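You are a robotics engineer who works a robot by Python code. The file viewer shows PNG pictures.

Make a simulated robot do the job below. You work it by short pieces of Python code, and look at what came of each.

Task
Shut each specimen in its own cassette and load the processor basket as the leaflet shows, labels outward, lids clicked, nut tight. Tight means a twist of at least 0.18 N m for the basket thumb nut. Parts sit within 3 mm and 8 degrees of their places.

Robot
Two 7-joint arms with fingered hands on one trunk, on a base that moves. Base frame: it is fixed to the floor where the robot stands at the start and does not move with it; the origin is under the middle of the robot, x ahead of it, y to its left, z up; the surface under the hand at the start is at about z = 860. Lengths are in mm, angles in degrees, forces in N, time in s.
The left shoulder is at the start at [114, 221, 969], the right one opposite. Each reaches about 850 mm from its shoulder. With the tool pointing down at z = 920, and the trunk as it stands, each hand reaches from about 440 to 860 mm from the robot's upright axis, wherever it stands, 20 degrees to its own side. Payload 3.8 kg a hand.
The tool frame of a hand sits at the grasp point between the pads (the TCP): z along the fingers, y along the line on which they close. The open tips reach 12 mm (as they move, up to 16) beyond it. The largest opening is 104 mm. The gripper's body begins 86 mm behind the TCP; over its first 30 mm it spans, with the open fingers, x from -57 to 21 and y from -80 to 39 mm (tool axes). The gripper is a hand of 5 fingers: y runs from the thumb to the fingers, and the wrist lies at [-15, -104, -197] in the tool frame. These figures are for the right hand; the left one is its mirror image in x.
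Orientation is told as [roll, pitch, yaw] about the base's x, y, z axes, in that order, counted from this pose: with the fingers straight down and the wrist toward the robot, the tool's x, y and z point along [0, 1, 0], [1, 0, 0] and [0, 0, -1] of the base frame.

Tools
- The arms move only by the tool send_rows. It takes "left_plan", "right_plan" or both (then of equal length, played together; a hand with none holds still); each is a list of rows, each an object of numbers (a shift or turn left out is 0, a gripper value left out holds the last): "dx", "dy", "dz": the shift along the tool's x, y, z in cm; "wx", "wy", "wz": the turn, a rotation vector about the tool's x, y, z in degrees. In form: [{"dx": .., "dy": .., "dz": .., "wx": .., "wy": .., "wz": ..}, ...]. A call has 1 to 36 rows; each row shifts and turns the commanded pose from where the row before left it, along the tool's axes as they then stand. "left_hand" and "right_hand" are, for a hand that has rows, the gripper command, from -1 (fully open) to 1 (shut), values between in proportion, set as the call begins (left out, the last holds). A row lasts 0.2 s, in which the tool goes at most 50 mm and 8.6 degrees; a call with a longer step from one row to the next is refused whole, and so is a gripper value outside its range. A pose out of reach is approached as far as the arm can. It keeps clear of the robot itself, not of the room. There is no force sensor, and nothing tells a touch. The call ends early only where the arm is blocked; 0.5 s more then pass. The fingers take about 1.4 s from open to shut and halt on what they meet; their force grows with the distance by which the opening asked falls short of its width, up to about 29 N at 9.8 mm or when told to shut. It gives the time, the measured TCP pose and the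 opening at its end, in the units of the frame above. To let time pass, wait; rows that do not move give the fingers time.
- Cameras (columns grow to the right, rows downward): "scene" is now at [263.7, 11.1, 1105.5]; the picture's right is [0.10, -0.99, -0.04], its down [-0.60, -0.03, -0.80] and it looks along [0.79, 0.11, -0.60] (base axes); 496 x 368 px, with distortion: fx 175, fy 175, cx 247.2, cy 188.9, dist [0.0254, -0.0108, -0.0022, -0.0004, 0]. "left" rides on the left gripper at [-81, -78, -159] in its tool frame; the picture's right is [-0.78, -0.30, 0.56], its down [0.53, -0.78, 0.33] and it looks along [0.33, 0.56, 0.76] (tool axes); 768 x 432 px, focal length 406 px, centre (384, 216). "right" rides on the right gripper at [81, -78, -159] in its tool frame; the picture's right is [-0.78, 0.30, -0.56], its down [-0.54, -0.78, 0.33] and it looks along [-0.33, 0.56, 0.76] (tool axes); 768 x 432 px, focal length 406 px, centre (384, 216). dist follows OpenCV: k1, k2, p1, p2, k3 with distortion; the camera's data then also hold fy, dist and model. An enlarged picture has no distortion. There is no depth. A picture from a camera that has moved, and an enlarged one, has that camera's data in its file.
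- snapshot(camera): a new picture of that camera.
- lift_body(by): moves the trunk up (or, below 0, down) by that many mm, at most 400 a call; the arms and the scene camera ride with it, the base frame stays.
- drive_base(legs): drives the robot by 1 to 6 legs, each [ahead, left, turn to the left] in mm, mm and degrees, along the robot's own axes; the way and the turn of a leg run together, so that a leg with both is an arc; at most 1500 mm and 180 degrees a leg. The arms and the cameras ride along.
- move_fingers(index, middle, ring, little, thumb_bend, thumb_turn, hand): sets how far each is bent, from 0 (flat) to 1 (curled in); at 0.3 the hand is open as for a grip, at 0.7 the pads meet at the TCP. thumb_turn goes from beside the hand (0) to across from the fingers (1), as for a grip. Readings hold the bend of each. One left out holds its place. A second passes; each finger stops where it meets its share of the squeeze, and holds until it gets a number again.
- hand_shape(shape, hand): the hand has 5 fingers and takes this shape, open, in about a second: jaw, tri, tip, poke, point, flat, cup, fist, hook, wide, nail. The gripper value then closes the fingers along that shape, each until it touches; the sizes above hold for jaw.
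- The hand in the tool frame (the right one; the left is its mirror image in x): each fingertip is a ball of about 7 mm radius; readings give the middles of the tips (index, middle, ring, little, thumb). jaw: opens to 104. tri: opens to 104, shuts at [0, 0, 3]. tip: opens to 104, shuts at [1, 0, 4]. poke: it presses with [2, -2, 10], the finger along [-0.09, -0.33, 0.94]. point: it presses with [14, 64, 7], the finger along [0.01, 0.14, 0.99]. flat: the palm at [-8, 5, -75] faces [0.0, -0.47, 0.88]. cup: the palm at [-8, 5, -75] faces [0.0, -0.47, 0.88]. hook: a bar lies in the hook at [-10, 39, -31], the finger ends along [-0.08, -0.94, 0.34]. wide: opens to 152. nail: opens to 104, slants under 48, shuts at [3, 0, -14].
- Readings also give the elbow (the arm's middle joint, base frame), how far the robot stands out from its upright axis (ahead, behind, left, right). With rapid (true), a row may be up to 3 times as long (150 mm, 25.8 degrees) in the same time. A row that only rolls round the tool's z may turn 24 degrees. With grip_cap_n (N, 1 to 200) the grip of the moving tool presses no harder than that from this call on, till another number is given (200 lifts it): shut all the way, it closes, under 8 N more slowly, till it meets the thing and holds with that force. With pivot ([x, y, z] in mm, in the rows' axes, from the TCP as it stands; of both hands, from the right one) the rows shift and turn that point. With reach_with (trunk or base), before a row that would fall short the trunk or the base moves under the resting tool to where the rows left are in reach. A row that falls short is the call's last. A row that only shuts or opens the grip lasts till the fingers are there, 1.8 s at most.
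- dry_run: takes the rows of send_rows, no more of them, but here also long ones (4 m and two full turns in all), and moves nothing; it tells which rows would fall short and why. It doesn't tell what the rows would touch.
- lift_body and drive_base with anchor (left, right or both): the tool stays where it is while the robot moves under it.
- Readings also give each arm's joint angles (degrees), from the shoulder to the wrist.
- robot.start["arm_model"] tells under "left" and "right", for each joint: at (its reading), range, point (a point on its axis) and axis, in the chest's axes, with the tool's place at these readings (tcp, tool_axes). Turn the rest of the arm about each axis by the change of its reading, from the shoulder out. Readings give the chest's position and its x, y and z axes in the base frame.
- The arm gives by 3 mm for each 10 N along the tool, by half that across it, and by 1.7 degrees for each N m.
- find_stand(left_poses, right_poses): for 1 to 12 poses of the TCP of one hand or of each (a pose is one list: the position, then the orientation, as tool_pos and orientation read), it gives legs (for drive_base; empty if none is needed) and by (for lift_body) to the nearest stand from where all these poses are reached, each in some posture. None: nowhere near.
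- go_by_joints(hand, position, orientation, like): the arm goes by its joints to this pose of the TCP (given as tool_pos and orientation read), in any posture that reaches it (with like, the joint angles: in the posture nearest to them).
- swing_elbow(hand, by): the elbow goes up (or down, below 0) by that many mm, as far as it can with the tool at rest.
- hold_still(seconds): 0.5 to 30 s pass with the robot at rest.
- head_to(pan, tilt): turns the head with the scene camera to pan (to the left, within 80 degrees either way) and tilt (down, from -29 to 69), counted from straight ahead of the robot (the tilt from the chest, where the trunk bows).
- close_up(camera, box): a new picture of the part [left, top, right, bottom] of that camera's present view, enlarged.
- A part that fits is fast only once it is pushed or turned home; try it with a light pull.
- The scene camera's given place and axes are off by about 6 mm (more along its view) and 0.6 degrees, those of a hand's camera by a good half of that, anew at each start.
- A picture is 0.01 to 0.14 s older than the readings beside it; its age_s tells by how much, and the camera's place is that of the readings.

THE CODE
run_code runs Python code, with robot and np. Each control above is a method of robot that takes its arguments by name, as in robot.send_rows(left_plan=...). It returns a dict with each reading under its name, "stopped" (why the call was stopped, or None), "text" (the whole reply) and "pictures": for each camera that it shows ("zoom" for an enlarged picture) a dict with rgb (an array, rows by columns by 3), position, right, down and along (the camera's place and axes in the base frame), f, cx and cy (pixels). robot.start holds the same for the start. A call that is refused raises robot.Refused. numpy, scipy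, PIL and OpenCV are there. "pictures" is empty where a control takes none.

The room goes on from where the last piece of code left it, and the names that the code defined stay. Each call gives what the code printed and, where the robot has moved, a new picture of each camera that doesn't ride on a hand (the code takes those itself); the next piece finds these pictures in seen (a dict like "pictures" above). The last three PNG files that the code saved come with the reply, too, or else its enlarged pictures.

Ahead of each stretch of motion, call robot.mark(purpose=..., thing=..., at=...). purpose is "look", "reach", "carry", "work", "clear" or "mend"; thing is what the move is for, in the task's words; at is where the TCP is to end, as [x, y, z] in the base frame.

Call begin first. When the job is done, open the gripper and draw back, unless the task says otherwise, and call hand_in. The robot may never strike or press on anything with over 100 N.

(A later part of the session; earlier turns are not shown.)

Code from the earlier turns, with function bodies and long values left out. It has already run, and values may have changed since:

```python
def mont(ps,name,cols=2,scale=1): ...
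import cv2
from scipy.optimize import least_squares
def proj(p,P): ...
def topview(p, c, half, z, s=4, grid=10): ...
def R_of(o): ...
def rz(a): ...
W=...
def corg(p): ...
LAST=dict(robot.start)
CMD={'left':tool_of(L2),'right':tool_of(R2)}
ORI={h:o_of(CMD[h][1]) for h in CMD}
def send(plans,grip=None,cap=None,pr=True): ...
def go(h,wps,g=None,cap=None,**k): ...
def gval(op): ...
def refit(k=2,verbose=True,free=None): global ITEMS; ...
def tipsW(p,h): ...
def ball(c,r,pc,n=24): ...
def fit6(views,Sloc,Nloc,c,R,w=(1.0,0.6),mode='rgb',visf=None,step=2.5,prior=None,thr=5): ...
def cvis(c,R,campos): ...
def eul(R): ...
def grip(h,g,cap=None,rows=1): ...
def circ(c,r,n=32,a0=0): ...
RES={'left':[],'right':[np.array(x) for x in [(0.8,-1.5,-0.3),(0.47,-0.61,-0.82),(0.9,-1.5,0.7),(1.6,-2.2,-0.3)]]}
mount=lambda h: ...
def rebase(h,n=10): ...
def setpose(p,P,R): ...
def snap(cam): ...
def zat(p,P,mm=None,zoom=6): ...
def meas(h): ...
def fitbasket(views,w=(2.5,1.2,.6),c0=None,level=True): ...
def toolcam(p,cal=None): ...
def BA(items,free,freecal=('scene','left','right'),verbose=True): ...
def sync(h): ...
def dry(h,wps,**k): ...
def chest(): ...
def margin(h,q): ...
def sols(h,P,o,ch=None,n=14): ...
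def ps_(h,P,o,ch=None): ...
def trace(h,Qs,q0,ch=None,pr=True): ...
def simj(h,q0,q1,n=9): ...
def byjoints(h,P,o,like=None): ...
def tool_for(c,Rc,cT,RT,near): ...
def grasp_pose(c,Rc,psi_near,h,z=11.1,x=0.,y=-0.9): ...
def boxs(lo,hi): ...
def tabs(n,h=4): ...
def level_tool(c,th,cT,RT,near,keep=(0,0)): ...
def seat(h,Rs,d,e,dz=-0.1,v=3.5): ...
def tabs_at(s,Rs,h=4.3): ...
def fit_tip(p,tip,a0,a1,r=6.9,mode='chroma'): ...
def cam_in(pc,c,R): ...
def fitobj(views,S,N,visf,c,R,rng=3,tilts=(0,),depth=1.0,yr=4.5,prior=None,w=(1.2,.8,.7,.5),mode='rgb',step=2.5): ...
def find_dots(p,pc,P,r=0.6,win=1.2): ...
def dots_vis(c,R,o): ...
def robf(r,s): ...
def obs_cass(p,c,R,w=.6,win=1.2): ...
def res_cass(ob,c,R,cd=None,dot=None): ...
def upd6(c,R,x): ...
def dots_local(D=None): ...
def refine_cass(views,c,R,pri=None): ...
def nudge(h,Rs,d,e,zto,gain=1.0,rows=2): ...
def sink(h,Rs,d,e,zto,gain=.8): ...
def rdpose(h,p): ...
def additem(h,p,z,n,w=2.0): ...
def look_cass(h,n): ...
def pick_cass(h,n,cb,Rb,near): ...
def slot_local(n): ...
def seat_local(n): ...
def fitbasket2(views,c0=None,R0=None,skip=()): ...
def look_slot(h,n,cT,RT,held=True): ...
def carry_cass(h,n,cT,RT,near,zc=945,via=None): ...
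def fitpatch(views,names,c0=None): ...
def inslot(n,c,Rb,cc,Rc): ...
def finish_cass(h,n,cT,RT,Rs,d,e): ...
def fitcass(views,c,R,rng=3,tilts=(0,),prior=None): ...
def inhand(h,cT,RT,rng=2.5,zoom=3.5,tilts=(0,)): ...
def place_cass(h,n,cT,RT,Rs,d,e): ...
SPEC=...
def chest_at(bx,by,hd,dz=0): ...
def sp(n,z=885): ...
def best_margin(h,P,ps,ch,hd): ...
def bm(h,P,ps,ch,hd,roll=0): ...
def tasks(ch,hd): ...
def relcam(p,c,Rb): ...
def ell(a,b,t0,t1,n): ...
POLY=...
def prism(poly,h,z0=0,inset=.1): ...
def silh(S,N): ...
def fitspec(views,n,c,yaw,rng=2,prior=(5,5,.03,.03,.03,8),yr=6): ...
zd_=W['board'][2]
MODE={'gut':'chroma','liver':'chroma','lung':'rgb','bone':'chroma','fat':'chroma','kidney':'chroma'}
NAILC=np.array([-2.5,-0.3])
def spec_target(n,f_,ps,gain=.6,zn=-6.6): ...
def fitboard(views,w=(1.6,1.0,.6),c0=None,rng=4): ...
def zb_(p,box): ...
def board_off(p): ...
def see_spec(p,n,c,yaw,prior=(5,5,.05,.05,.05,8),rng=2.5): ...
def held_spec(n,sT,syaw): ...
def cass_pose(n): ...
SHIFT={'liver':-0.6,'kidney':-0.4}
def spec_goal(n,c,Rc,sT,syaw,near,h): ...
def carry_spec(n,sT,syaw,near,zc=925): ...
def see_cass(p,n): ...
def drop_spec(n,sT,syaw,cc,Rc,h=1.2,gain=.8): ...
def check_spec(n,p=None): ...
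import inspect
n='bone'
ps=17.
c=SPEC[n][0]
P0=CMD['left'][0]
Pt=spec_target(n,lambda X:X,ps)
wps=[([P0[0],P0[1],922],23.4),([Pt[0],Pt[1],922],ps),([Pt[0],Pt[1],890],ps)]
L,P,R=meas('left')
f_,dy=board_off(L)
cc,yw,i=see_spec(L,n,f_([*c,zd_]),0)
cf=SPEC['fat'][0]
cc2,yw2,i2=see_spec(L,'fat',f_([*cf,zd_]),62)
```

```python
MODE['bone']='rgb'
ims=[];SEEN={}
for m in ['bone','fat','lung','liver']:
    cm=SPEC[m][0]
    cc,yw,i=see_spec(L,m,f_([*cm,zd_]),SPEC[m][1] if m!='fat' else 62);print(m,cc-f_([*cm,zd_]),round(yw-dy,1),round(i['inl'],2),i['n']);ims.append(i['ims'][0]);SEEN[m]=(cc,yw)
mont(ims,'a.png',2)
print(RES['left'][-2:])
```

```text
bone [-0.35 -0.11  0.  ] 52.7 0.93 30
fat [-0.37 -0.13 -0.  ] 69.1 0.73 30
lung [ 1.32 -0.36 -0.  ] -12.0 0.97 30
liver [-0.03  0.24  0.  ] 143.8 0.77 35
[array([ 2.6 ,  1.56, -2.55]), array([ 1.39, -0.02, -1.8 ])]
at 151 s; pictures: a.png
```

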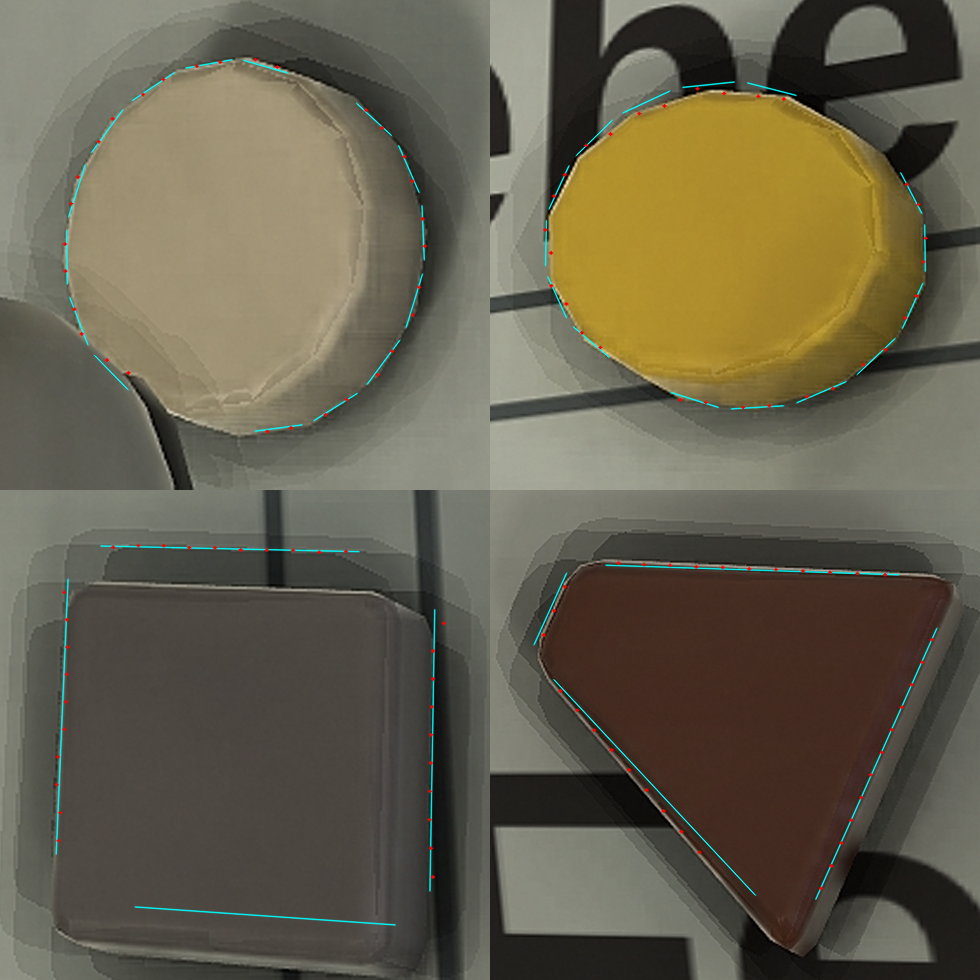

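```python
def poly12(a,b,n=12):
    t=np.arange(n)*2*np.pi/n;return np.c_[a*np.cos(t),b*np.sin(t)]
def outline(p,m,c,yaw,poly,mode,nn=12):
    z=zat(p,np.array(c)+[0,0,2],zoom=6);pc=corg(z);out=[]
    S,N=prism(poly,5.0)
    for dyw in np.arange(-15,15.1,2.5):
        R=rz(yaw+dyw);vis=silh(S,N)(c,R,pc['position'])
        try:
            c2,R2,i=fit6([z],S,N,c,R,w=(.7,.5),visf=silh(S,N),prior=[2,2,.05,.05,.05,.05],mode=mode,step=.5)
            out.append((round(yaw+dyw,1),round(i['med'],3),round(i['inl'],2),i['n']))
        except Exception as e: pass
    return out
for nn in (12,14,16):
    print(nn,outline(L,'bone',SEEN['bone'][0],50,poly12(7.45,7.45,nn),'rgb'))
for nn in (12,14,16):
    print(nn,outline(L,'fat',SEEN['fat'][0],65,poly12(8.9,7.1,nn),'chroma'))
```

```text
12 [(np.float64(35.0), 0.058, 0.88, 72), (np.float64(37.5), 0.049, 0.92, 66), (np.float64(40.0), 0.052, 0.92, 66), (np.float64(42.5), 0.065, 0.97, 65), (np.float64(45.0), 0.068, 0.91, 66), (np.float64(47.5), 0.082, 0.93, 72), (np.float64(50.0), 0.072, 0.95, 65), (np.float64(52.5), 0.065, 0.92, 66), (np.float64(55.0), 0.065, 0.95, 66), (np.float64(57.5), 0.057, 0.97, 66), (np.float64(60.0), 0.058, 0.86, 72), (np.float64(62.5), 0.041, 0.86, 72), (np.float64(65.0), 0.058, 0.88, 72)]
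14 [(np.float64(35.0), 0.07, 0.92, 65), (np.float64(37.5), 0.069, 0.94, 69), (np.float64(40.0), 0.065, 0.94, 65), (np.float64(42.5), 0.069, 0.92, 65), (np.float64(45.0), 0.064, 0.91, 65), (np.float64(47.5), 0.073, 0.94, 65), (np.float64(50.0), 0.083, 0.9, 70), (np.float64(52.5), 0.065, 0.92, 64), (np.float64(55.0), 0.056, 0.94, 64), (np.float64(57.5), 0.063, 0.94, 65), (np.float64(60.0), 0.064, 0.92, 65), (np.float64(62.5), 0.071, 0.96, 69), (np.float64(65.0), 0.07, 0.94, 65)]
16 [(np.float64(35.0), 0.098, 0.93, 60), (np.float64(37.5), 0.092, 0.92, 60), (np.float64(40.0), 0.094, 0.93, 56), (np.float64(42.5), 0.095, 0.95, 59), (np.float64(45.0), 0.09, 0.95, 60), (np.float64(47.5), 0.07, 0.92, 60), (np.float64(50.0), 0.085, 0.95, 64), (np.float64(52.5), 0.081, 0.92, 64), (np.float64(55.0), 0.09, 0.93, 59), (np.float64(57.5), 0.098, 0.93, 60), (np.float64(60.0), 0.092, 0.92, 60), (np.float64(62.5), 0.094, 0.93, 56), (np.float64(65.0), 0.095, 0.95, 59)]
12 [(np.float64(50.0), 0.161, 0.56, 48), (np.float64(52.5), 0.165, 0.54, 50), (np.float64(55.0), 0.136, 0.62, 52), (np.float64(57.5), 0.187, 0.52, 63), (np.float64(60.0), 0.132, 0.75, 60), (np.float64(62.5), 0.133, 0.73, 63), (np.float64(65.0), 0.106, 0.82, 65), (np.float64(67.5), 0.087, 0.92, 65), (np.float64(70.0), 0.089, 0.86, 72), (np.float64(72.5), 0.088, 0.91, 66), (np.float64(75.0), 0.072, 0.86, 66), (np.float64(77.5), 0.076, 0.83, 66), (np.float64(80.0), 0.113, 0.77, 64)]
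14 [(np.float64(50.0), 0.153, 0.6, 50), (np.float64(52.5), 0.149, 0.59, 54), (np.float64(55.0), 0.156, 0.59, 51), (np.float64(57.5), 0.148, 0.63, 54), (np.float64(60.0), 0.132, 0.72, 64), (np.float64(62.5), 0.13, 0.75, 68), (np.float64(65.0), 0.1, 0.76, 70), (np.float64(67.5), 0.06, 0.86, 76), (np.float64(70.0), 0.077, 0.79, 70), (np.float64(72.5), 0.077, 0.81, 70), (np.float64(75.0), 0.085, 0.77, 69), (np.float64(77.5), 0.111, 0.76, 68), (np.float64(80.0), 0.131, 0.69, 67)]
16 [(np.float64(50.0), 0.141, 0.62, 45), (np.float64(52.5), 0.128, 0.68, 47), (np.float64(55.0), 0.155, 0.63, 59), (np.float64(57.5), 0.158, 0.56, 59), (np.float64(60.0), 0.161, 0.68, 60), (np.float64(62.5), 0.098, 0.8, 56), (np.float64(65.0), 0.102, 0.79, 62), (np.float64(67.5), 0.091, 0.73, 67), (np.float64(70.0), 0.086, 0.79, 67), (np.float64(72.5), 0.098, 0.81, 72), (np.float64(75.0), 0.093, 0.76, 70), (np.float64(77.5), 0.066, 0.8, 60), (np.float64(80.0), 0.085, 0.83, 58)]
at 151 s; pictures: 595_zoom.png, 596_zoom.png, 597_zoom.png
```

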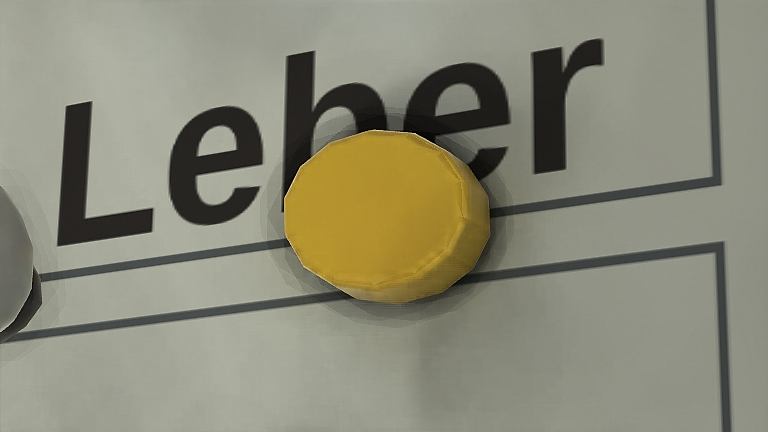

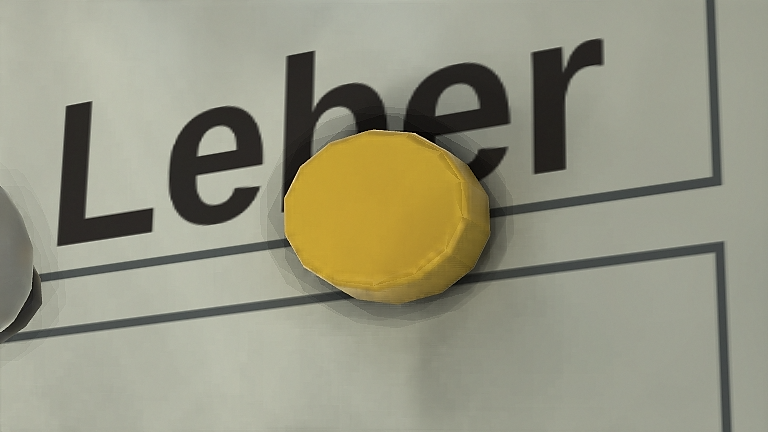

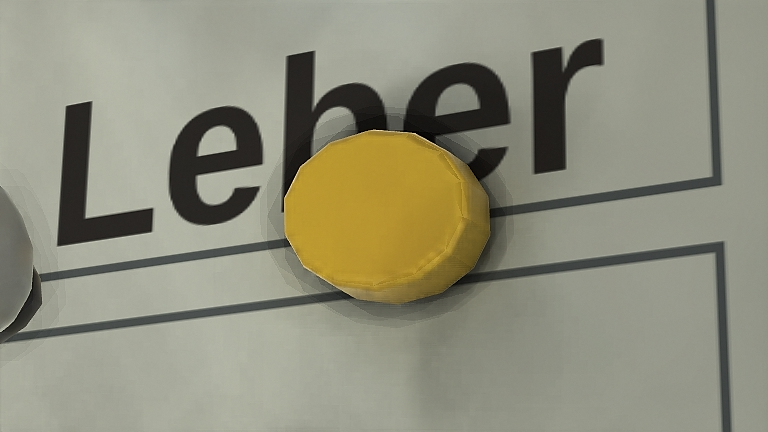

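```python
zb1=zat(L,SEEN['bone'][0]+[0,0,2],zoom=6);zf1=zat(L,SEEN['fat'][0]+[0,0,2],zoom=6)
def tv(z,c,h=4.7,half=11,s=32):
    im=topview(corg(z),c,half,c[2]+h,s=s,grid=0).astype(np.float32)
    g=im.mean(-1);im=np.clip((im-cv2.GaussianBlur(im,(0,0),12))*4+im,0,255).astype(np.uint8);return im
a=tv(zb1,SEEN['bone'][0]);b=tv(zf1,SEEN['fat'][0])
from PIL import Image
Image.fromarray(np.hstack([a,b])).save('a.png')
```

```text
at 151 s; pictures: a.png
```

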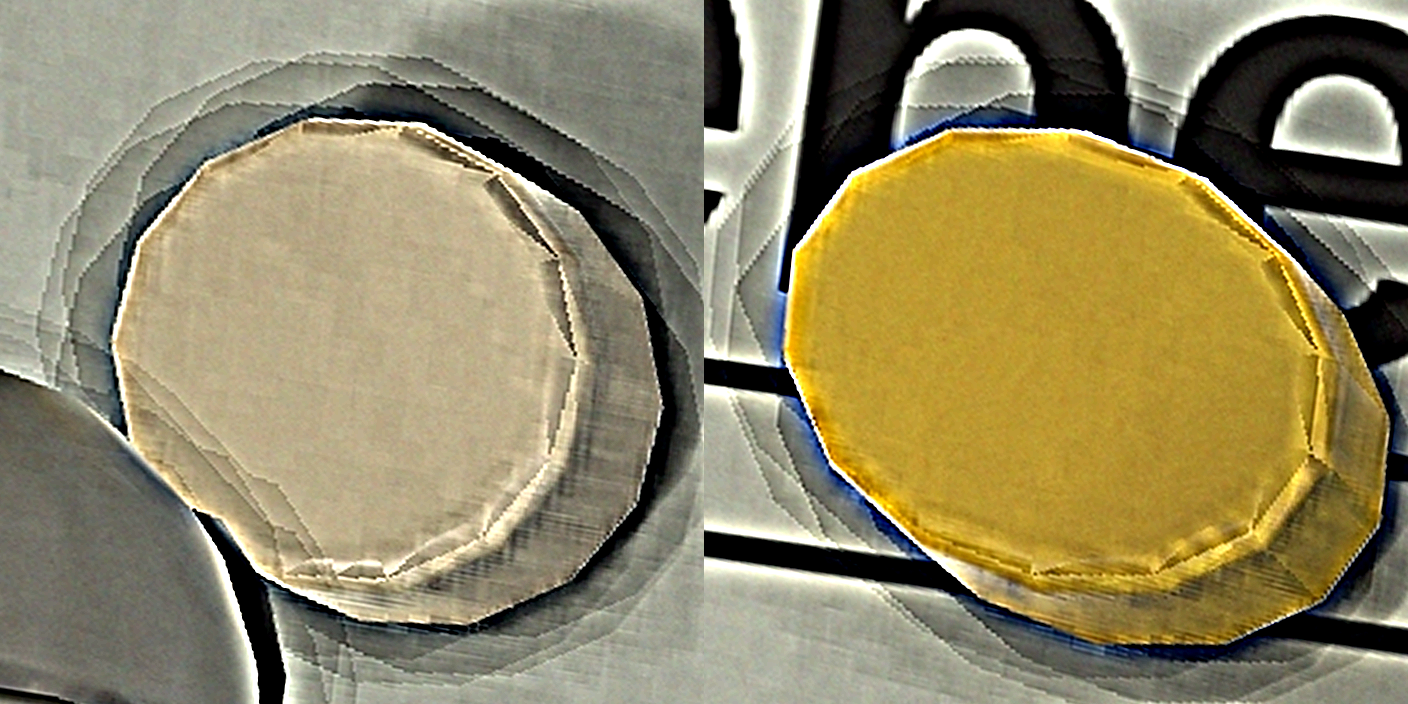

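```python
POLY['bone']=poly12(7.45,7.45,14);POLY['fat']=poly12(8.85,7.2,14)
SPEC['fat']=(SPEC['fat'][0]+[-.2,-.1],68.0,'blue');SPEC['bone']=(SPEC['bone'][0]+[-.2,-.1],113.7,'orange')
def pick_spec(n,f_,ps,gain=.7):
    Pt=spec_target(n,f_,ps,gain=gain);print('target',Pt)
    go('left',[(Pt,ps)],v=9)
    q=np.r_[Pt-[0,0,.6],0,0,ps];send({'left':[q]*5},{'left':1},cap=4)
    robot.mark(purpose='carry',thing=n+' specimen',at=[round(float(x)) for x in cass_pose(SPEC[n][2])[0]+[0,0,7]])
    go('left',[(Pt+[0,0,16],ps)],v=8)
pick_spec('bone',f_,23.7)
sT,syaw=held_spec('bone',np.array([-2.3,-2,-7.3]),90)
mont([see_spec.last[0],see_spec.last[1]['ims'][0]],'a.png')
```

```text
target [626.62 371.91 865.68]
t=152.3 left pos [626.7, 373.8, 862.9] ori [-0.3, 0.2, 23.8] open 25.7 tips [-2.2, 20.1, -14.0] [-2.8, -21.0, -15.3] q [95.1, 60.1, -124.3, 127.5, 39.7, -87.7, 133.4]
t=154.3 left pos [627.2, 372.1, 863.8] ori [-0.3, 0.2, 23.7] open 8.9 tips [-3.8, 11.1, -13.7] [-3.5, -14.5, -15.1] q [95.1, 60.1, -124.2, 127.5, 39.8, -87.8, 133.3]
t=155.6 left pos [626.5, 372.0, 880.5] ori [-0.3, 0.2, 23.7] open 8.5 tips [-3.8, 11.1, -13.7] [-3.5, -14.5, -15.1] q [96.7, 61.6, -122.8, 129.2, 41.4, -89.3, 131.7]
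held bone [-1.61 -3.51 -7.3 ] 99.4 inl 0.62 13
at 156 s; pictures: scene, a.png
```

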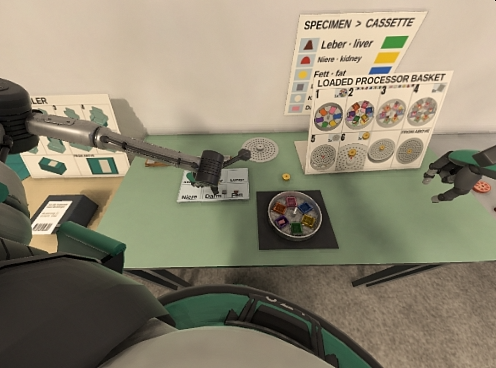

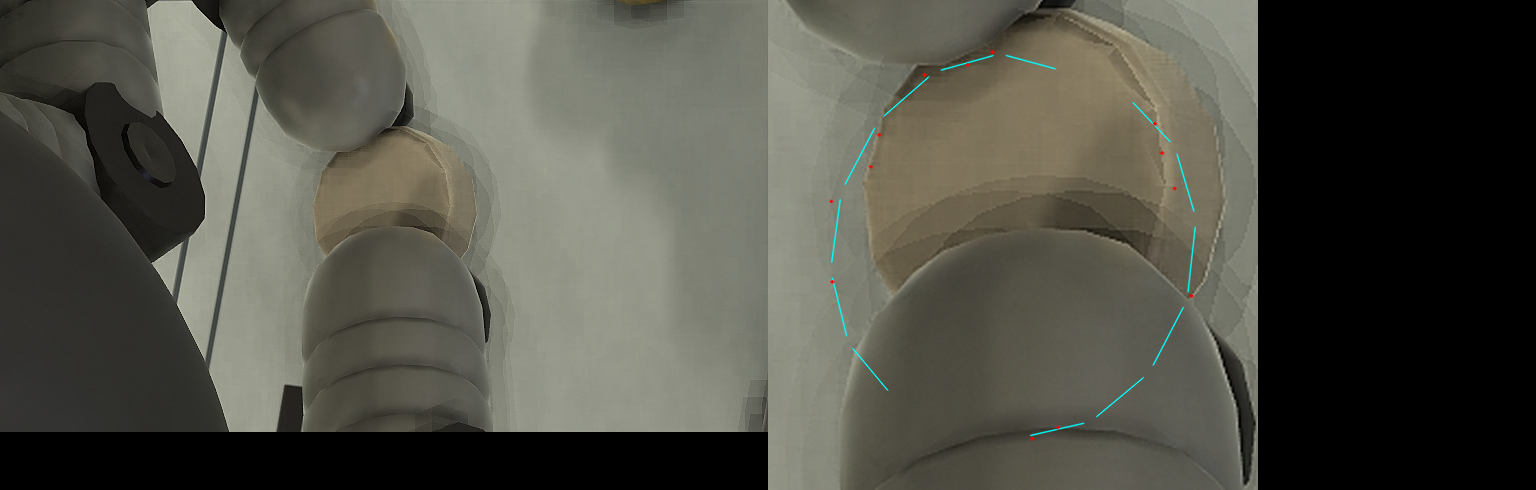

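```python
from scipy.spatial import ConvexHull
def finger_occ(pc,uv,P,R,tips=None,rad=8.3):
    tips=np.array(LAST['left_fingertips']) if tips is None else tips
    occ=np.zeros(len(uv),bool)
    for t,d in ((tips[0],np.array([0,.62,-.78])),(tips[4],np.array([0,-.80,-.60]))):
        for s in np.arange(0,40,2.):
            X=P+R@(t+d*s);u=proj(pc,X);r=pc['f']*rad/((X-pc['position'])@pc['along'])
            occ|=np.linalg.norm(uv-u,axis=1)<r*1.08
    return occ
def cfeat(im):
    im=cv2.GaussianBlur(np.asarray(im).astype(np.float32),(0,0),1.2)+4;s=im.sum(-1);return np.stack([(im[...,0]-im[...,1])/s,(im[...,1]-im[...,2])/s],-1)
def fit_mask(p,n,c,yaw,P=None,R=None,tips=None,seed=None,frac=.5,Rt=np.eye(3),ypr=15,z=None,skipf=None):
    z=zat(p,np.array(c)+[0,0,2],zoom=5) if z is None else z;pc=corg(z);F=cfeat(z['rgb']);H,Wd=F.shape[:2]
    V=np.r_[np.c_[POLY[n],np.full(len(POLY[n]),.25)],np.c_[POLY[n],np.full(len(POLY[n]),4.75)]]
    def hull(x):
        u=proj(pc,V@(Rt@rz(yaw+x[2])).T+np.array(c)+Rt@[x[0],x[1],0]);return u[ConvexHull(u).vertices]
    m0=np.zeros((H,Wd),np.uint8);cv2.fillConvexPoly(m0,hull([0,0,0]).astype(np.int32),1)
    yy,xx=np.nonzero(m0);ok=np.ones(len(xx),bool) if P is None else ~finger_occ(pc,np.c_[xx,yy],P,R,tips)
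    ref=np.median(F[yy[ok],xx[ok]],0)
    ring=(cv2.dilate(m0,np.ones((81,81),np.uint8))>0)&(cv2.dilate(m0,np.ones((41,41),np.uint8))==0)
    bg=np.median(F[ring],0);t=(F-bg)@(ref-bg)/((ref-bg)@(ref-bg))
    dperp=np.abs((F-bg)@np.array([-(ref-bg)[1],(ref-bg)[0]]))/((ref-bg)@(ref-bg))
    M=((t>frac)&(dperp<.6)).astype(np.uint8);M=cv2.morphologyEx(M,cv2.MORPH_OPEN,np.ones((5,5),np.uint8))
    k,lab=cv2.connectedComponents(M);j=np.bincount(lab[(m0>0)&(lab>0)]).argmax();M=(lab==j).astype(np.uint8)
    ct=max(cv2.findContours(M,cv2.RETR_EXTERNAL,cv2.CHAIN_APPROX_NONE)[0],key=len)[::2,0].astype(float)
    if P is not None: ct=ct[~finger_occ(pc,ct,P,R,tips)]
    if skipf is not None: ct=ct[~skipf(pc,ct)]
    s=pc['f']/((np.array(c)-pc['position'])@pc['along'])
    def res(x):
        h=hull(x);a,b=h,np.roll(h,-1,0);e=b-a;nn=np.c_[e[:,1],-e[:,0]];nn/=np.linalg.norm(nn,axis=1,keepdims=True)
        return (np.einsum('pkj,kj->pk',ct[:,None]-a[None],nn).max(1)+.5)/s-x[3]
    best=None
    for y0 in (-8,0,8):
        so=least_squares(lambda x:np.r_[robf(res(x),.2),x[2]/ypr*.2,x[3]/.15],[0,0,y0,0.])
        if best is None or so.cost<best.cost: best=so
    x=best.x;r=res(x);im=np.ascontiguousarray(np.asarray(z['rgb']).astype(np.uint8)).copy()
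    for q in ct: cv2.circle(im,tuple(int(v) for v in q),1,(255,0,0),-1)
    cv2.polylines(im,[(hull(x)*16).astype(np.int32)],True,(0,255,255),1,cv2.LINE_AA,4)
    u=hull(x).mean(0).astype(int);im=im[max(u[1]-150,0):u[1]+150,max(u[0]-170,0):u[0]+170]
    return np.array(c)+Rt@[x[0],x[1],0],yaw+x[2],dict(inl=float(np.mean(np.abs(r)<.25)),n=len(r),grow=round(x[3],2),im=cv2.resize(im,None,fx=2,fy=2),z=z)
def held_spec(n,sT,syaw,p=None):
    if p is None: p,P,R=meas('left')
    P,R=CMD['left'];cc,yw,i=fit_mask(p,n,P+R@sT,ORI['left'][2]+syaw,P,R)
    s2=R.T@(cc-P);y2=yw-ORI['left'][2];print('held',n,s2,round(y2,1),'inl',round(i['inl'],2),i['n'],i['grow']);held_spec.p=p;held_spec.i=i;return s2,y2
sT,syaw=held_spec('bone',np.array([-2.3,-2,-7.3]),90)
mont([held_spec.i['im']],'a.png')
```

```text
held bone [-3.65 -2.17 -7.3 ] 88.7 inl 1.0 107 -0.0
at 156 s; pictures: a.png
```

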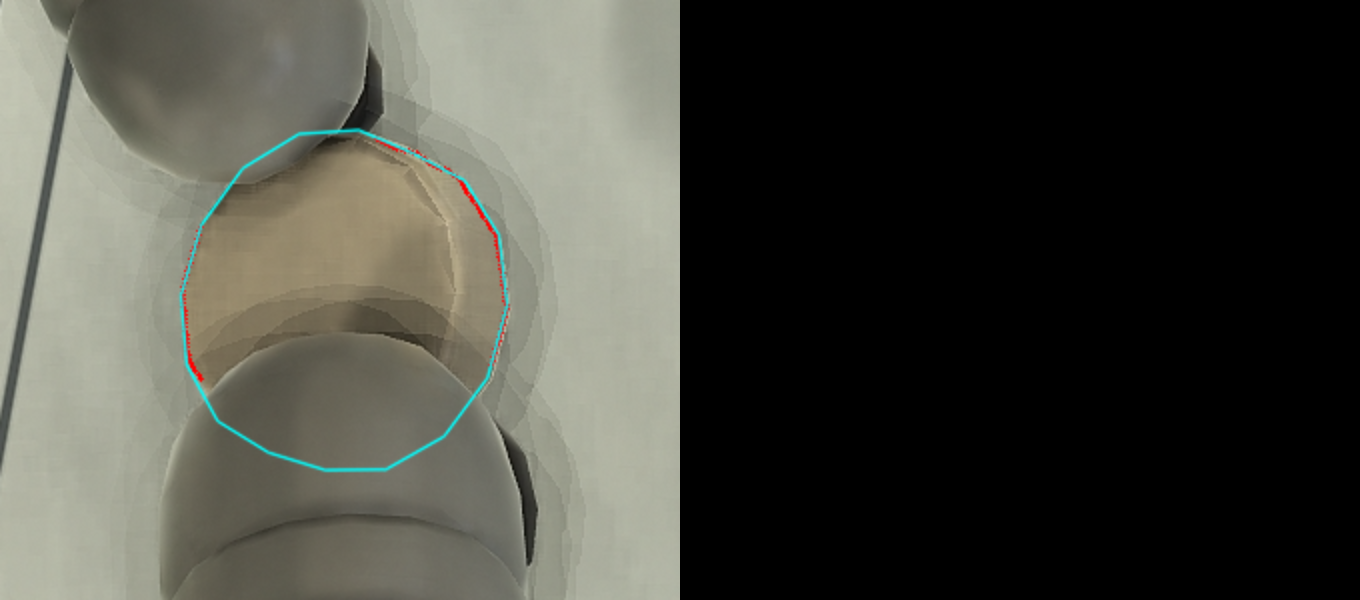

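```python
def spec_goal(n,c,Rc,sT,syaw,near,h):
    X=c+Rc@[-4.5,SHIFT.get(n,0),12+h];ps=eul(Rc)[2]-syaw
    per={'liver':360,'kidney':360,'bone':360/14}.get(n,180);ps+=per*round((near-ps)/per)
    return X-R_of([0,0,ps])@sT,ps
Pt,ps=spec_goal('bone',*cass_pose('orange'),sT,syaw,15,5);print(Pt,ps)
P0=CMD['left'][0]
dry('left',[([P0[0],P0[1],925],23.7),([Pt[0],Pt[1],925],ps),(Pt,ps)],blend=18,v=40)
carry_spec('bone',sT,syaw,15)
sT,syaw=held_spec('bone',sT,syaw)
cc,Rc=see_cass(held_spec.p,'orange')
print(spec_goal('bone',cc,Rc,sT,syaw,15,1.2),CMD['left'][0])
mont([held_spec.i['im'],see_cass.last[2]['ims'][0],see_cass.last[2]['ims'][1],held_spec.p],'a.png')
```

```text
[514.3  171.33 878.82] 12.890252192475309
left 9 rows: every row is in reach
t=157.8 left pos [513.5, 169.7, 876.6] ori [0.1, -0.2, 12.8] open 8.5 tips [-3.7, 10.7, -12.9] [-3.5, -14.5, -15.1] q [89.1, 17.4, -112.7, 111.5, 53.6, -99.1, 142.9]
held bone [-2.74 -1.21 -7.3 ] 95.7 inl 0.03 1420 0.04
basket seen off by [-0.43  0.74  0.91] [-0.34  0.39 -9.52] inl 0.76 res [array([-0.08, -1.27, -0.19]), array([-0.8 , -1.63, -2.22])]
(array([513.7 , 170.85, 875.54]), np.float64(5.802519134928346)) [514.3  171.33 878.82]
at 158 s; pictures: scene, a.png
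```

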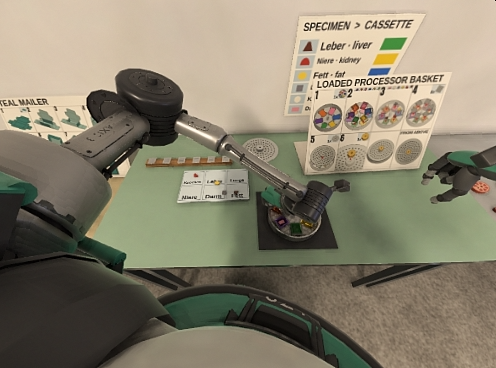

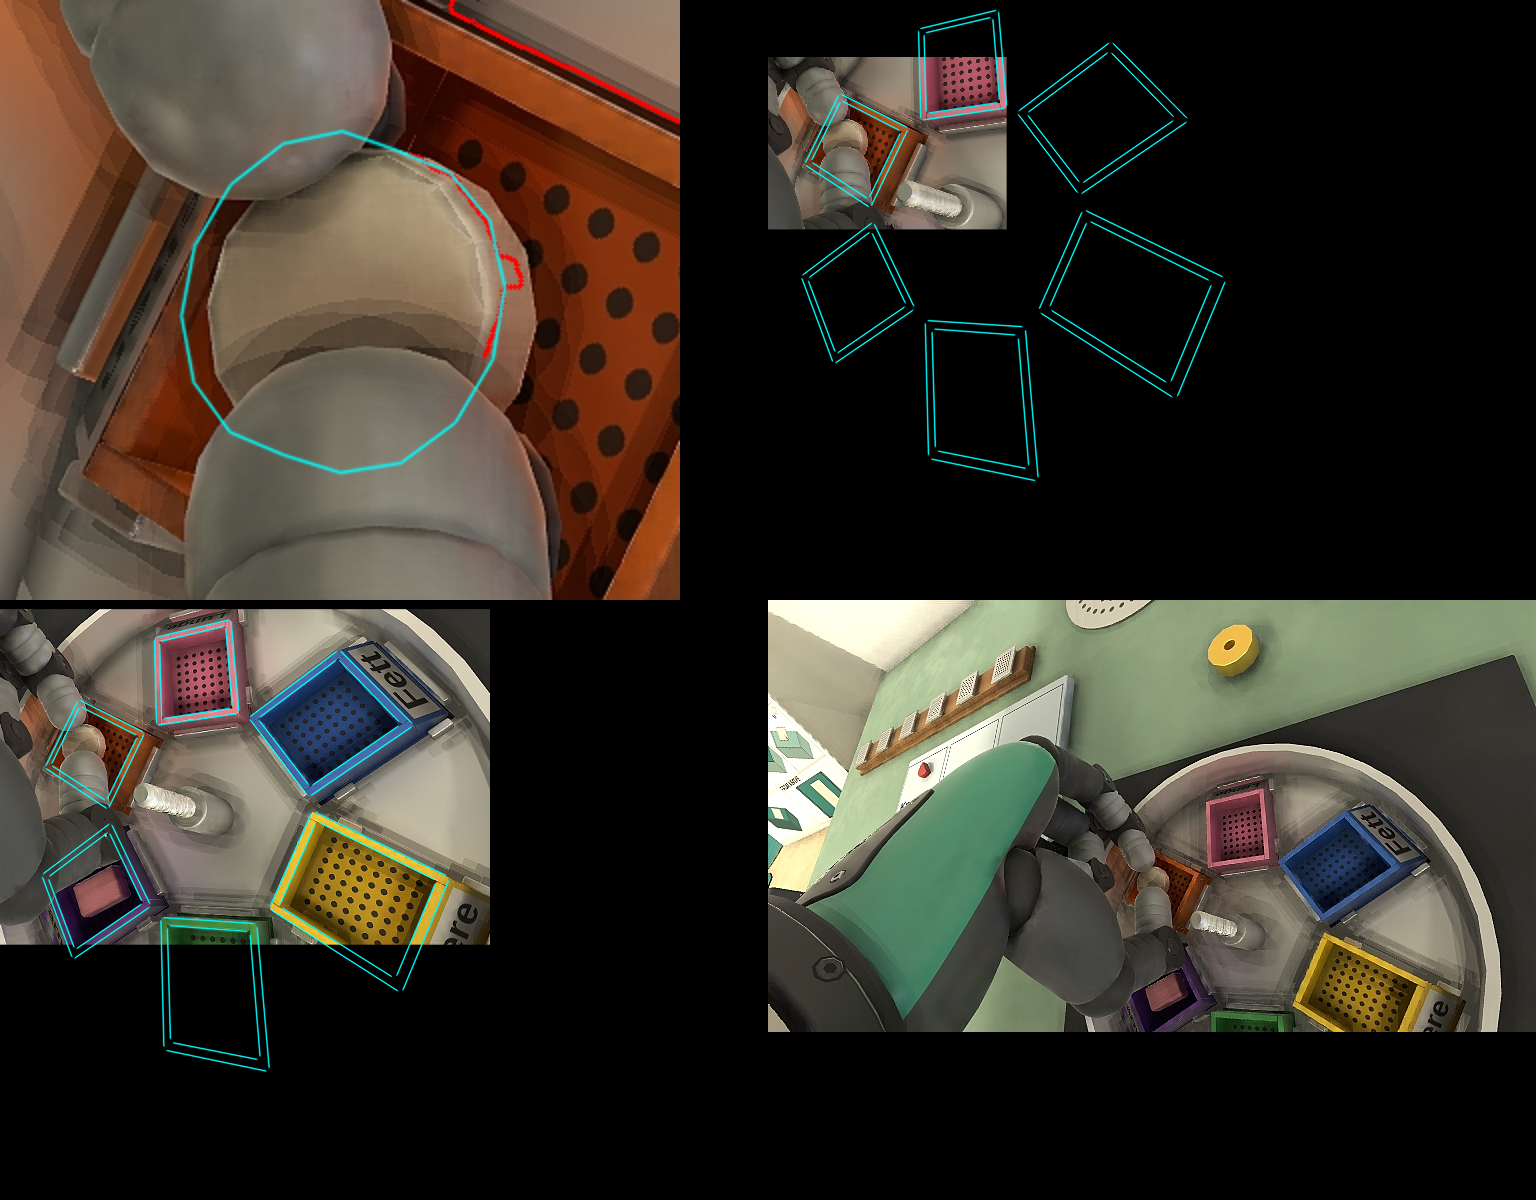

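```python
sT,syaw=np.array([-3.65,-2.17,-7.3]),88.7
drop_spec('bone',sT,syaw,cc,Rc)
def check_spec(n,p=None,occ=True,yaw0=0):
    if p is None: p,P,R=meas('left')
    P,R=CMD['left']
    cc,Rc=see_cass(p,SPEC[n][2]);X=cc+Rc@[-4.5,0,2];yaw=eul(Rc)[2]
    z=zat(p,X+[0,0,3],zoom=5);S,N=prism(POLY[n],5.);vf=silh(S,N)
    c2,R2,i=fitobj([z],S,N,vf,X,rz(yaw+yaw0),rng=4,yr=15,prior=[5,5,.05,.05,.05,8],w=(1.0,.7,.5),step=1.0,mode='rgb')
    d=Rc.T@(c2-X);a=(eul(R2)[2]-yaw+180)%360-180;print('RESULT',n,'off',d[:2],'turn',round(a,1),'inl',round(i['inl'],2),i['n'])
    top=topview(corg(z),X,16,X[2]+4.8,s=16,grid=0)
    q=np.c_[POLY[n],np.zeros(len(POLY[n]))]@Rc.T;cv2.polylines(top,[(np.c_[16-q[:,1],16-q[:,0]]*16).astype(np.int32)],True,(0,255,255),1,cv2.LINE_AA)
    mont([see_cass.last[0],i['ims'][0],top],'a.png');return d,a
check_spec('bone')
```

```text
t=158.4 left pos [514.5, 170.2, 876.3] ori [0.0, -0.3, 12.9] open 8.4 tips [-3.7, 10.7, -12.9] [-3.0, -14.9, -14.9] q [88.9, 17.3, -112.9, 111.4, 53.2, -99.0, 143.0]
t=159.9 left pos [511.7, 169.1, 875.6] ori [0.0, -0.3, 12.6] open 26.3 tips [-2.3, 20.6, -13.6] [-2.9, -19.8, -14.9] q [88.8, 17.1, -113.0, 111.4, 53.2, -98.9, 143.0]
basket seen off by [4.09 1.51 0.92] [-0.69 -0.52 -9.92] inl 0.47 res [array([-2.42, -2.81,  0.36]), array([-2.42, -2.8 ,  0.06])]
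RESULT bone off [4.71 0.32] turn -9.5 inl 1.0 26
at 160 s; pictures: scene, a.png
```

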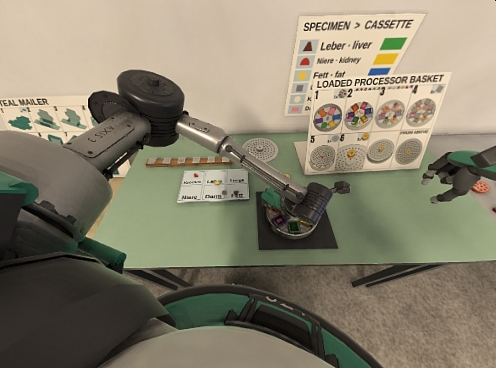

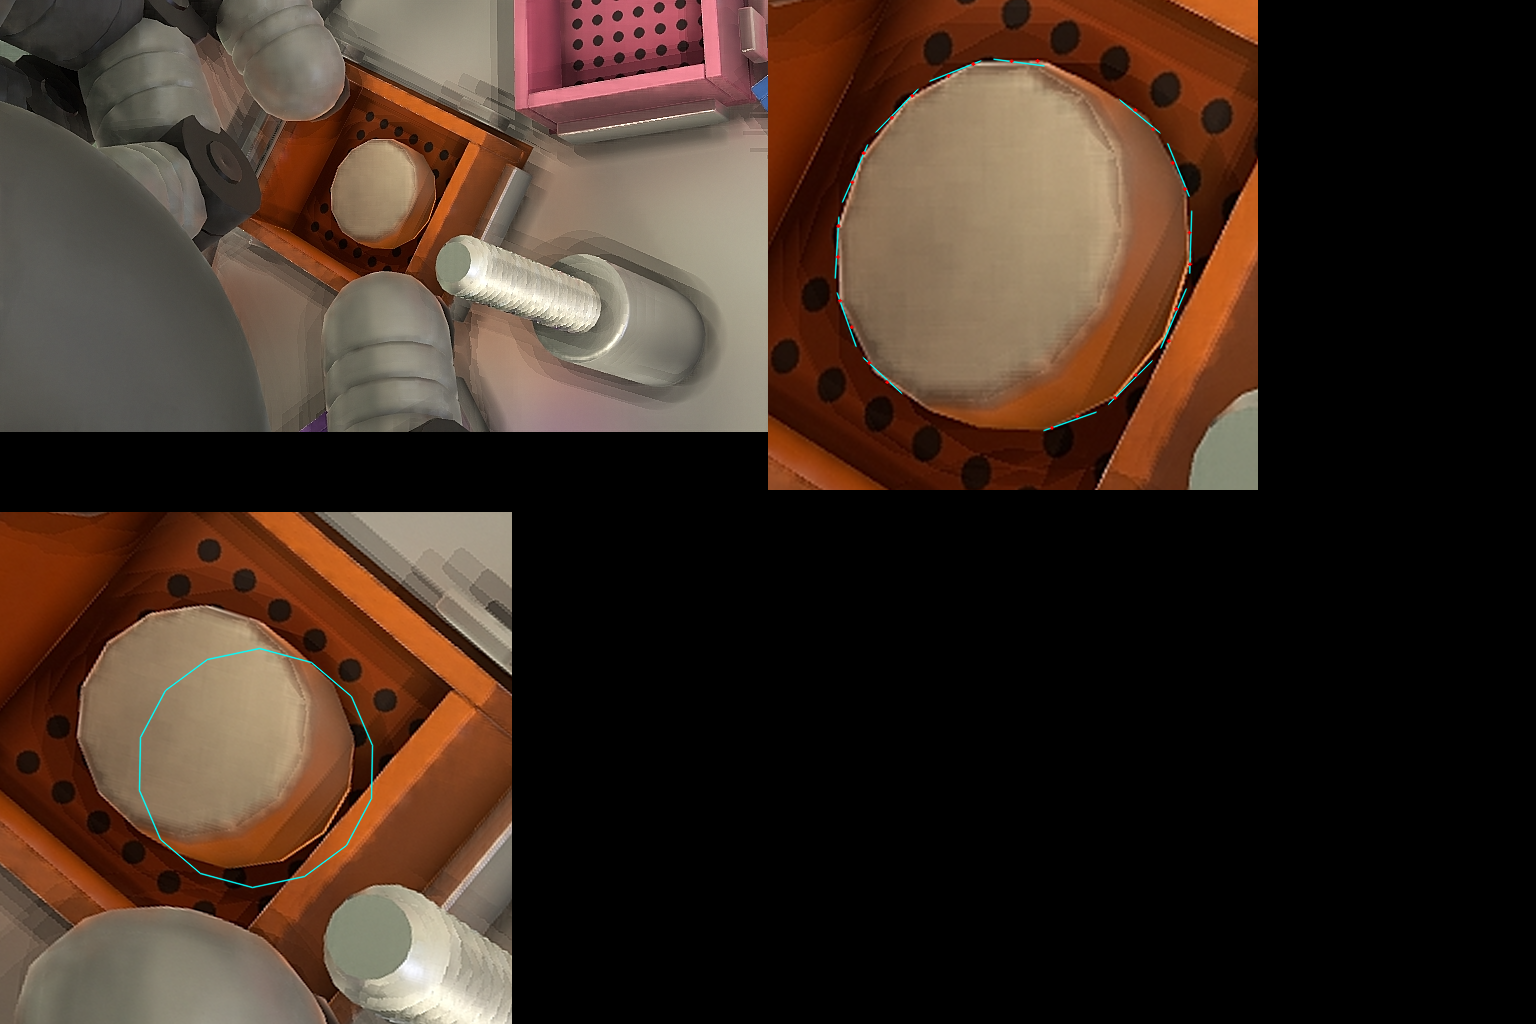

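```python
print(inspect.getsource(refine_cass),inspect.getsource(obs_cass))
p,P,R=meas('left')
z1_=zat(p,cass_pose('orange')[0]+[0,0,8],zoom=3.5);z2_=zat(p,W['basket'][:3],mm=150)
for c0 in ([0,0,0],[2.4,2.8,0],[2.4,2.8,1.5],[1.5,2,1]):
    c,Rb,ib=fitbasket2([z1_,z2_],c0=W['basket'][:3]+c0);print(c-W['basket'][:3],eul(Rb),ib['inl'],ib['n'],ib['nd'])
mont(ib['ims'],'a.png')
```

```text
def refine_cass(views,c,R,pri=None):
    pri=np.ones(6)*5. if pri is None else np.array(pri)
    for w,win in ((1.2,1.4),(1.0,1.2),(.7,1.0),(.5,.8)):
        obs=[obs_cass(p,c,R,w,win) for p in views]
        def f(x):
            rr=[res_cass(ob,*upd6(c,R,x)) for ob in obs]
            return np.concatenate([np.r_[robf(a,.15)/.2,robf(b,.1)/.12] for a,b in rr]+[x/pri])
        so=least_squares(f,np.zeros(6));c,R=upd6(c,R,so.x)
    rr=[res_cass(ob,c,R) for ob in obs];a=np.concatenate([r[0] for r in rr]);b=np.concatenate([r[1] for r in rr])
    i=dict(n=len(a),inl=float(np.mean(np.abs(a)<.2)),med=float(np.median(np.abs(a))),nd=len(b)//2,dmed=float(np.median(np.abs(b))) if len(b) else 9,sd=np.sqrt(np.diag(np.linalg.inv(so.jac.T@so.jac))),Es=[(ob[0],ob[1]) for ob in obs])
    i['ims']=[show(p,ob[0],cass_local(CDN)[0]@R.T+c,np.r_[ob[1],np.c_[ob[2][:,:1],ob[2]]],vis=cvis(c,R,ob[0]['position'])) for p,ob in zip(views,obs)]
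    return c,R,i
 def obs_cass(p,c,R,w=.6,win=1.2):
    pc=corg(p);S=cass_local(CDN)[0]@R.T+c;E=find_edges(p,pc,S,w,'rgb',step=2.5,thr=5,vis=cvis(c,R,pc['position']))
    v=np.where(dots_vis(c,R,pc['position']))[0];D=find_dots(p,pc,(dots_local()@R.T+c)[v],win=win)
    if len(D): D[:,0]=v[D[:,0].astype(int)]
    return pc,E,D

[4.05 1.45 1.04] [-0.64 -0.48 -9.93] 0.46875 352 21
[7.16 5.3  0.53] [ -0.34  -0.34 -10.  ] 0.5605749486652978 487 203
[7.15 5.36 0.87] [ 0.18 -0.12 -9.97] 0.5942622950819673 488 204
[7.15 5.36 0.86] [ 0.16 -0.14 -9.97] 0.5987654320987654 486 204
at 160 s; pictures: a.png
```

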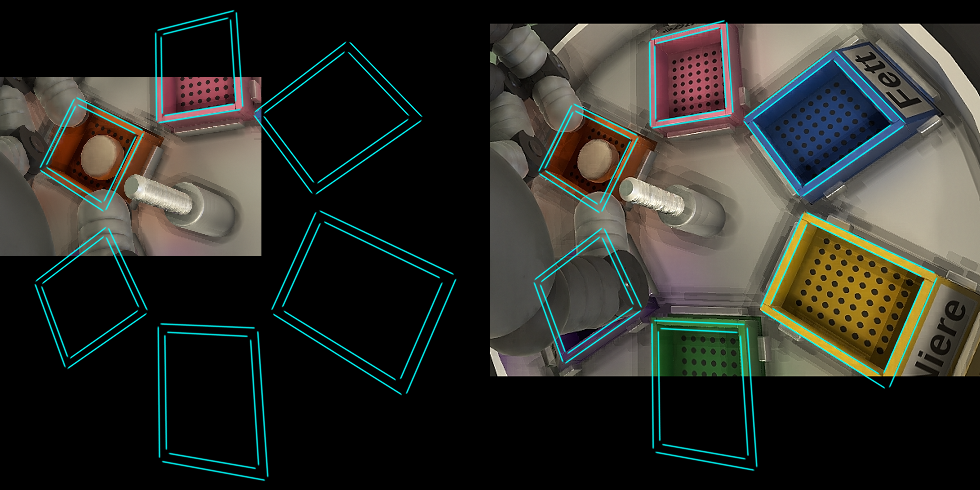

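```python
s=snap('scene');zs=zat(s,W['basket'][:3]+[0,0,20],zoom=6)
pr=snap('right')
print(LAST['left_fingertips'],LAST['left_tool_pos'],CMD['left'][0])
mont([p,zs,pr,zat(p,cass_pose('orange')[0]+[20,20,25],zoom=3)],'a.png',2)
```

```text
[[-2.3, 20.6, -13.6], [7.4, -4.3, -47.1], [24.8, -7.8, -55.9], [37.0, -7.1, -64.6], [-2.9, -19.8, -14.9]] [511.7, 169.1, 875.6] [514.12 171.9  875.54]
at 160 s; pictures: a.png
```

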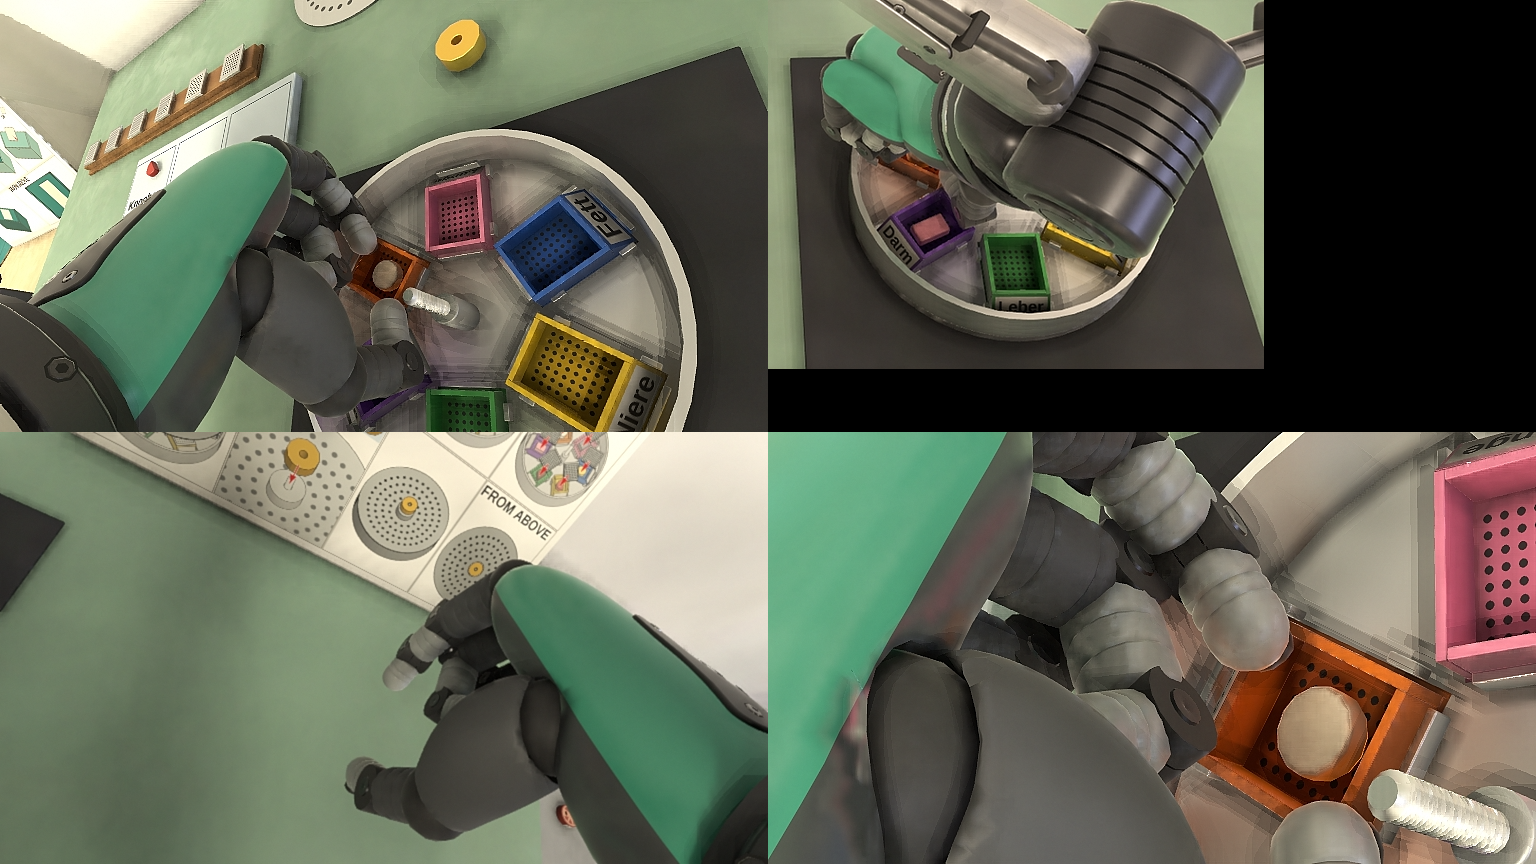

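```python
def see_cass(p,n,c0=None):
    z1_=zat(p,cass_pose(n)[0]+[0,0,8],zoom=3.5);z2_=zat(p,W['basket'][:3],mm=150)
    best=None;r=-np.mean(RES[p['cam']][-2:],0)
    for d in ([r] if c0 is None else [c0])+[np.zeros(3),r+[3,0,0],r+[-3,0,0],r+[0,3,0],r+[0,-3,0]]:
        o=fitbasket2([z1_,z2_],c0=W['basket'][:3]+d)
        if best is None or o[2]['inl']*o[2]['n']+o[2]['nd']>best[2]['inl']*best[2]['n']+best[2]['nd']: best=o
        if best[2]['inl']>.58 and best[2]['nd']>90: break
    c,Rb,ib=best;cl,Rl=seat_local(n);print('basket seen off by',c-W['basket'][:3],eul(Rb),'inl',round(ib['inl'],2),ib['n'],ib['nd'],'res',-r)
    see_cass.last=(z1_,z2_,ib);see_cass.b=(c,Rb);return c+Rb@cl,Rb@Rl
WB0=W['basket'].copy()
W['basket'][:2]+=[4.9,2.8];W['basket'][3]=-9.75
check_spec('bone',p)
n='fat';ps=68-90.;P0=CMD['left'][0];Pt=spec_target(n,lambda X:X,ps)
wps=[([P0[0]-1,P0[1]-1,922],12.9),([Pt[0],Pt[1],922],ps),([Pt[0],Pt[1],890],ps)]
dry('left',wps,blend=18,v=40)
robot.mark(purpose='reach',thing='fat specimen',at=[round(float(x)) for x in Pt])
go('left',wps,blend=14,v=40)
L,P,R=meas('left');f_,dy=board_off(L)
X=f_([*SPEC[n][0],zd_]);cc,yw,i=fit_mask(L,n,X,68+dy,P,R);print(cc-X,yw-dy,i['inl'],i['n'])
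s=snap('scene');zs=zat(s,W['basket'][:3]+[0,0,10],zoom=5)
c,Rb,ib=fitbasket2([zs]);print('scene basket',c-WB0[:3],eul(Rb),ib['inl'],ib['n'])
mont([i['im'],ib['ims'][0],zs],'b.png')
```

```text
basket seen off by [2.26 2.57 0.86] [ 0.2  -0.09 -9.99] inl 0.58 522 212 res [-2.42 -2.81  0.21]
RESULT bone off [-0.49  0.21] turn -16.2 inl 0.96 26
left 9 rows: every row is in reach
!! off by 4.47508130514792
t=162.2 left pos [660.3, 359.1, 886.9] ori [-0.1, 0.0, -22.0] open 25.6 tips [-2.3, 19.4, -12.8] [-2.8, -19.9, -14.8] q [99.4, 77.0, -124.3, 128.3, 31.7, -55.4, 83.0]
board seen off by [-2.36 -2.61  2.66] [ 0.11  0.22 -0.06] n 209 inl 0.98 [0.06 0.03 0.15]
[-0.26 -0.14  0.  ] 68.29380533133059 0.9269406392694064 219
scene basket [4.69 5.42 3.42] [ -0.01   0.36 -10.17] 0.45210084033613446 595
at 162 s; pictures: scene, a.png, b.png
```

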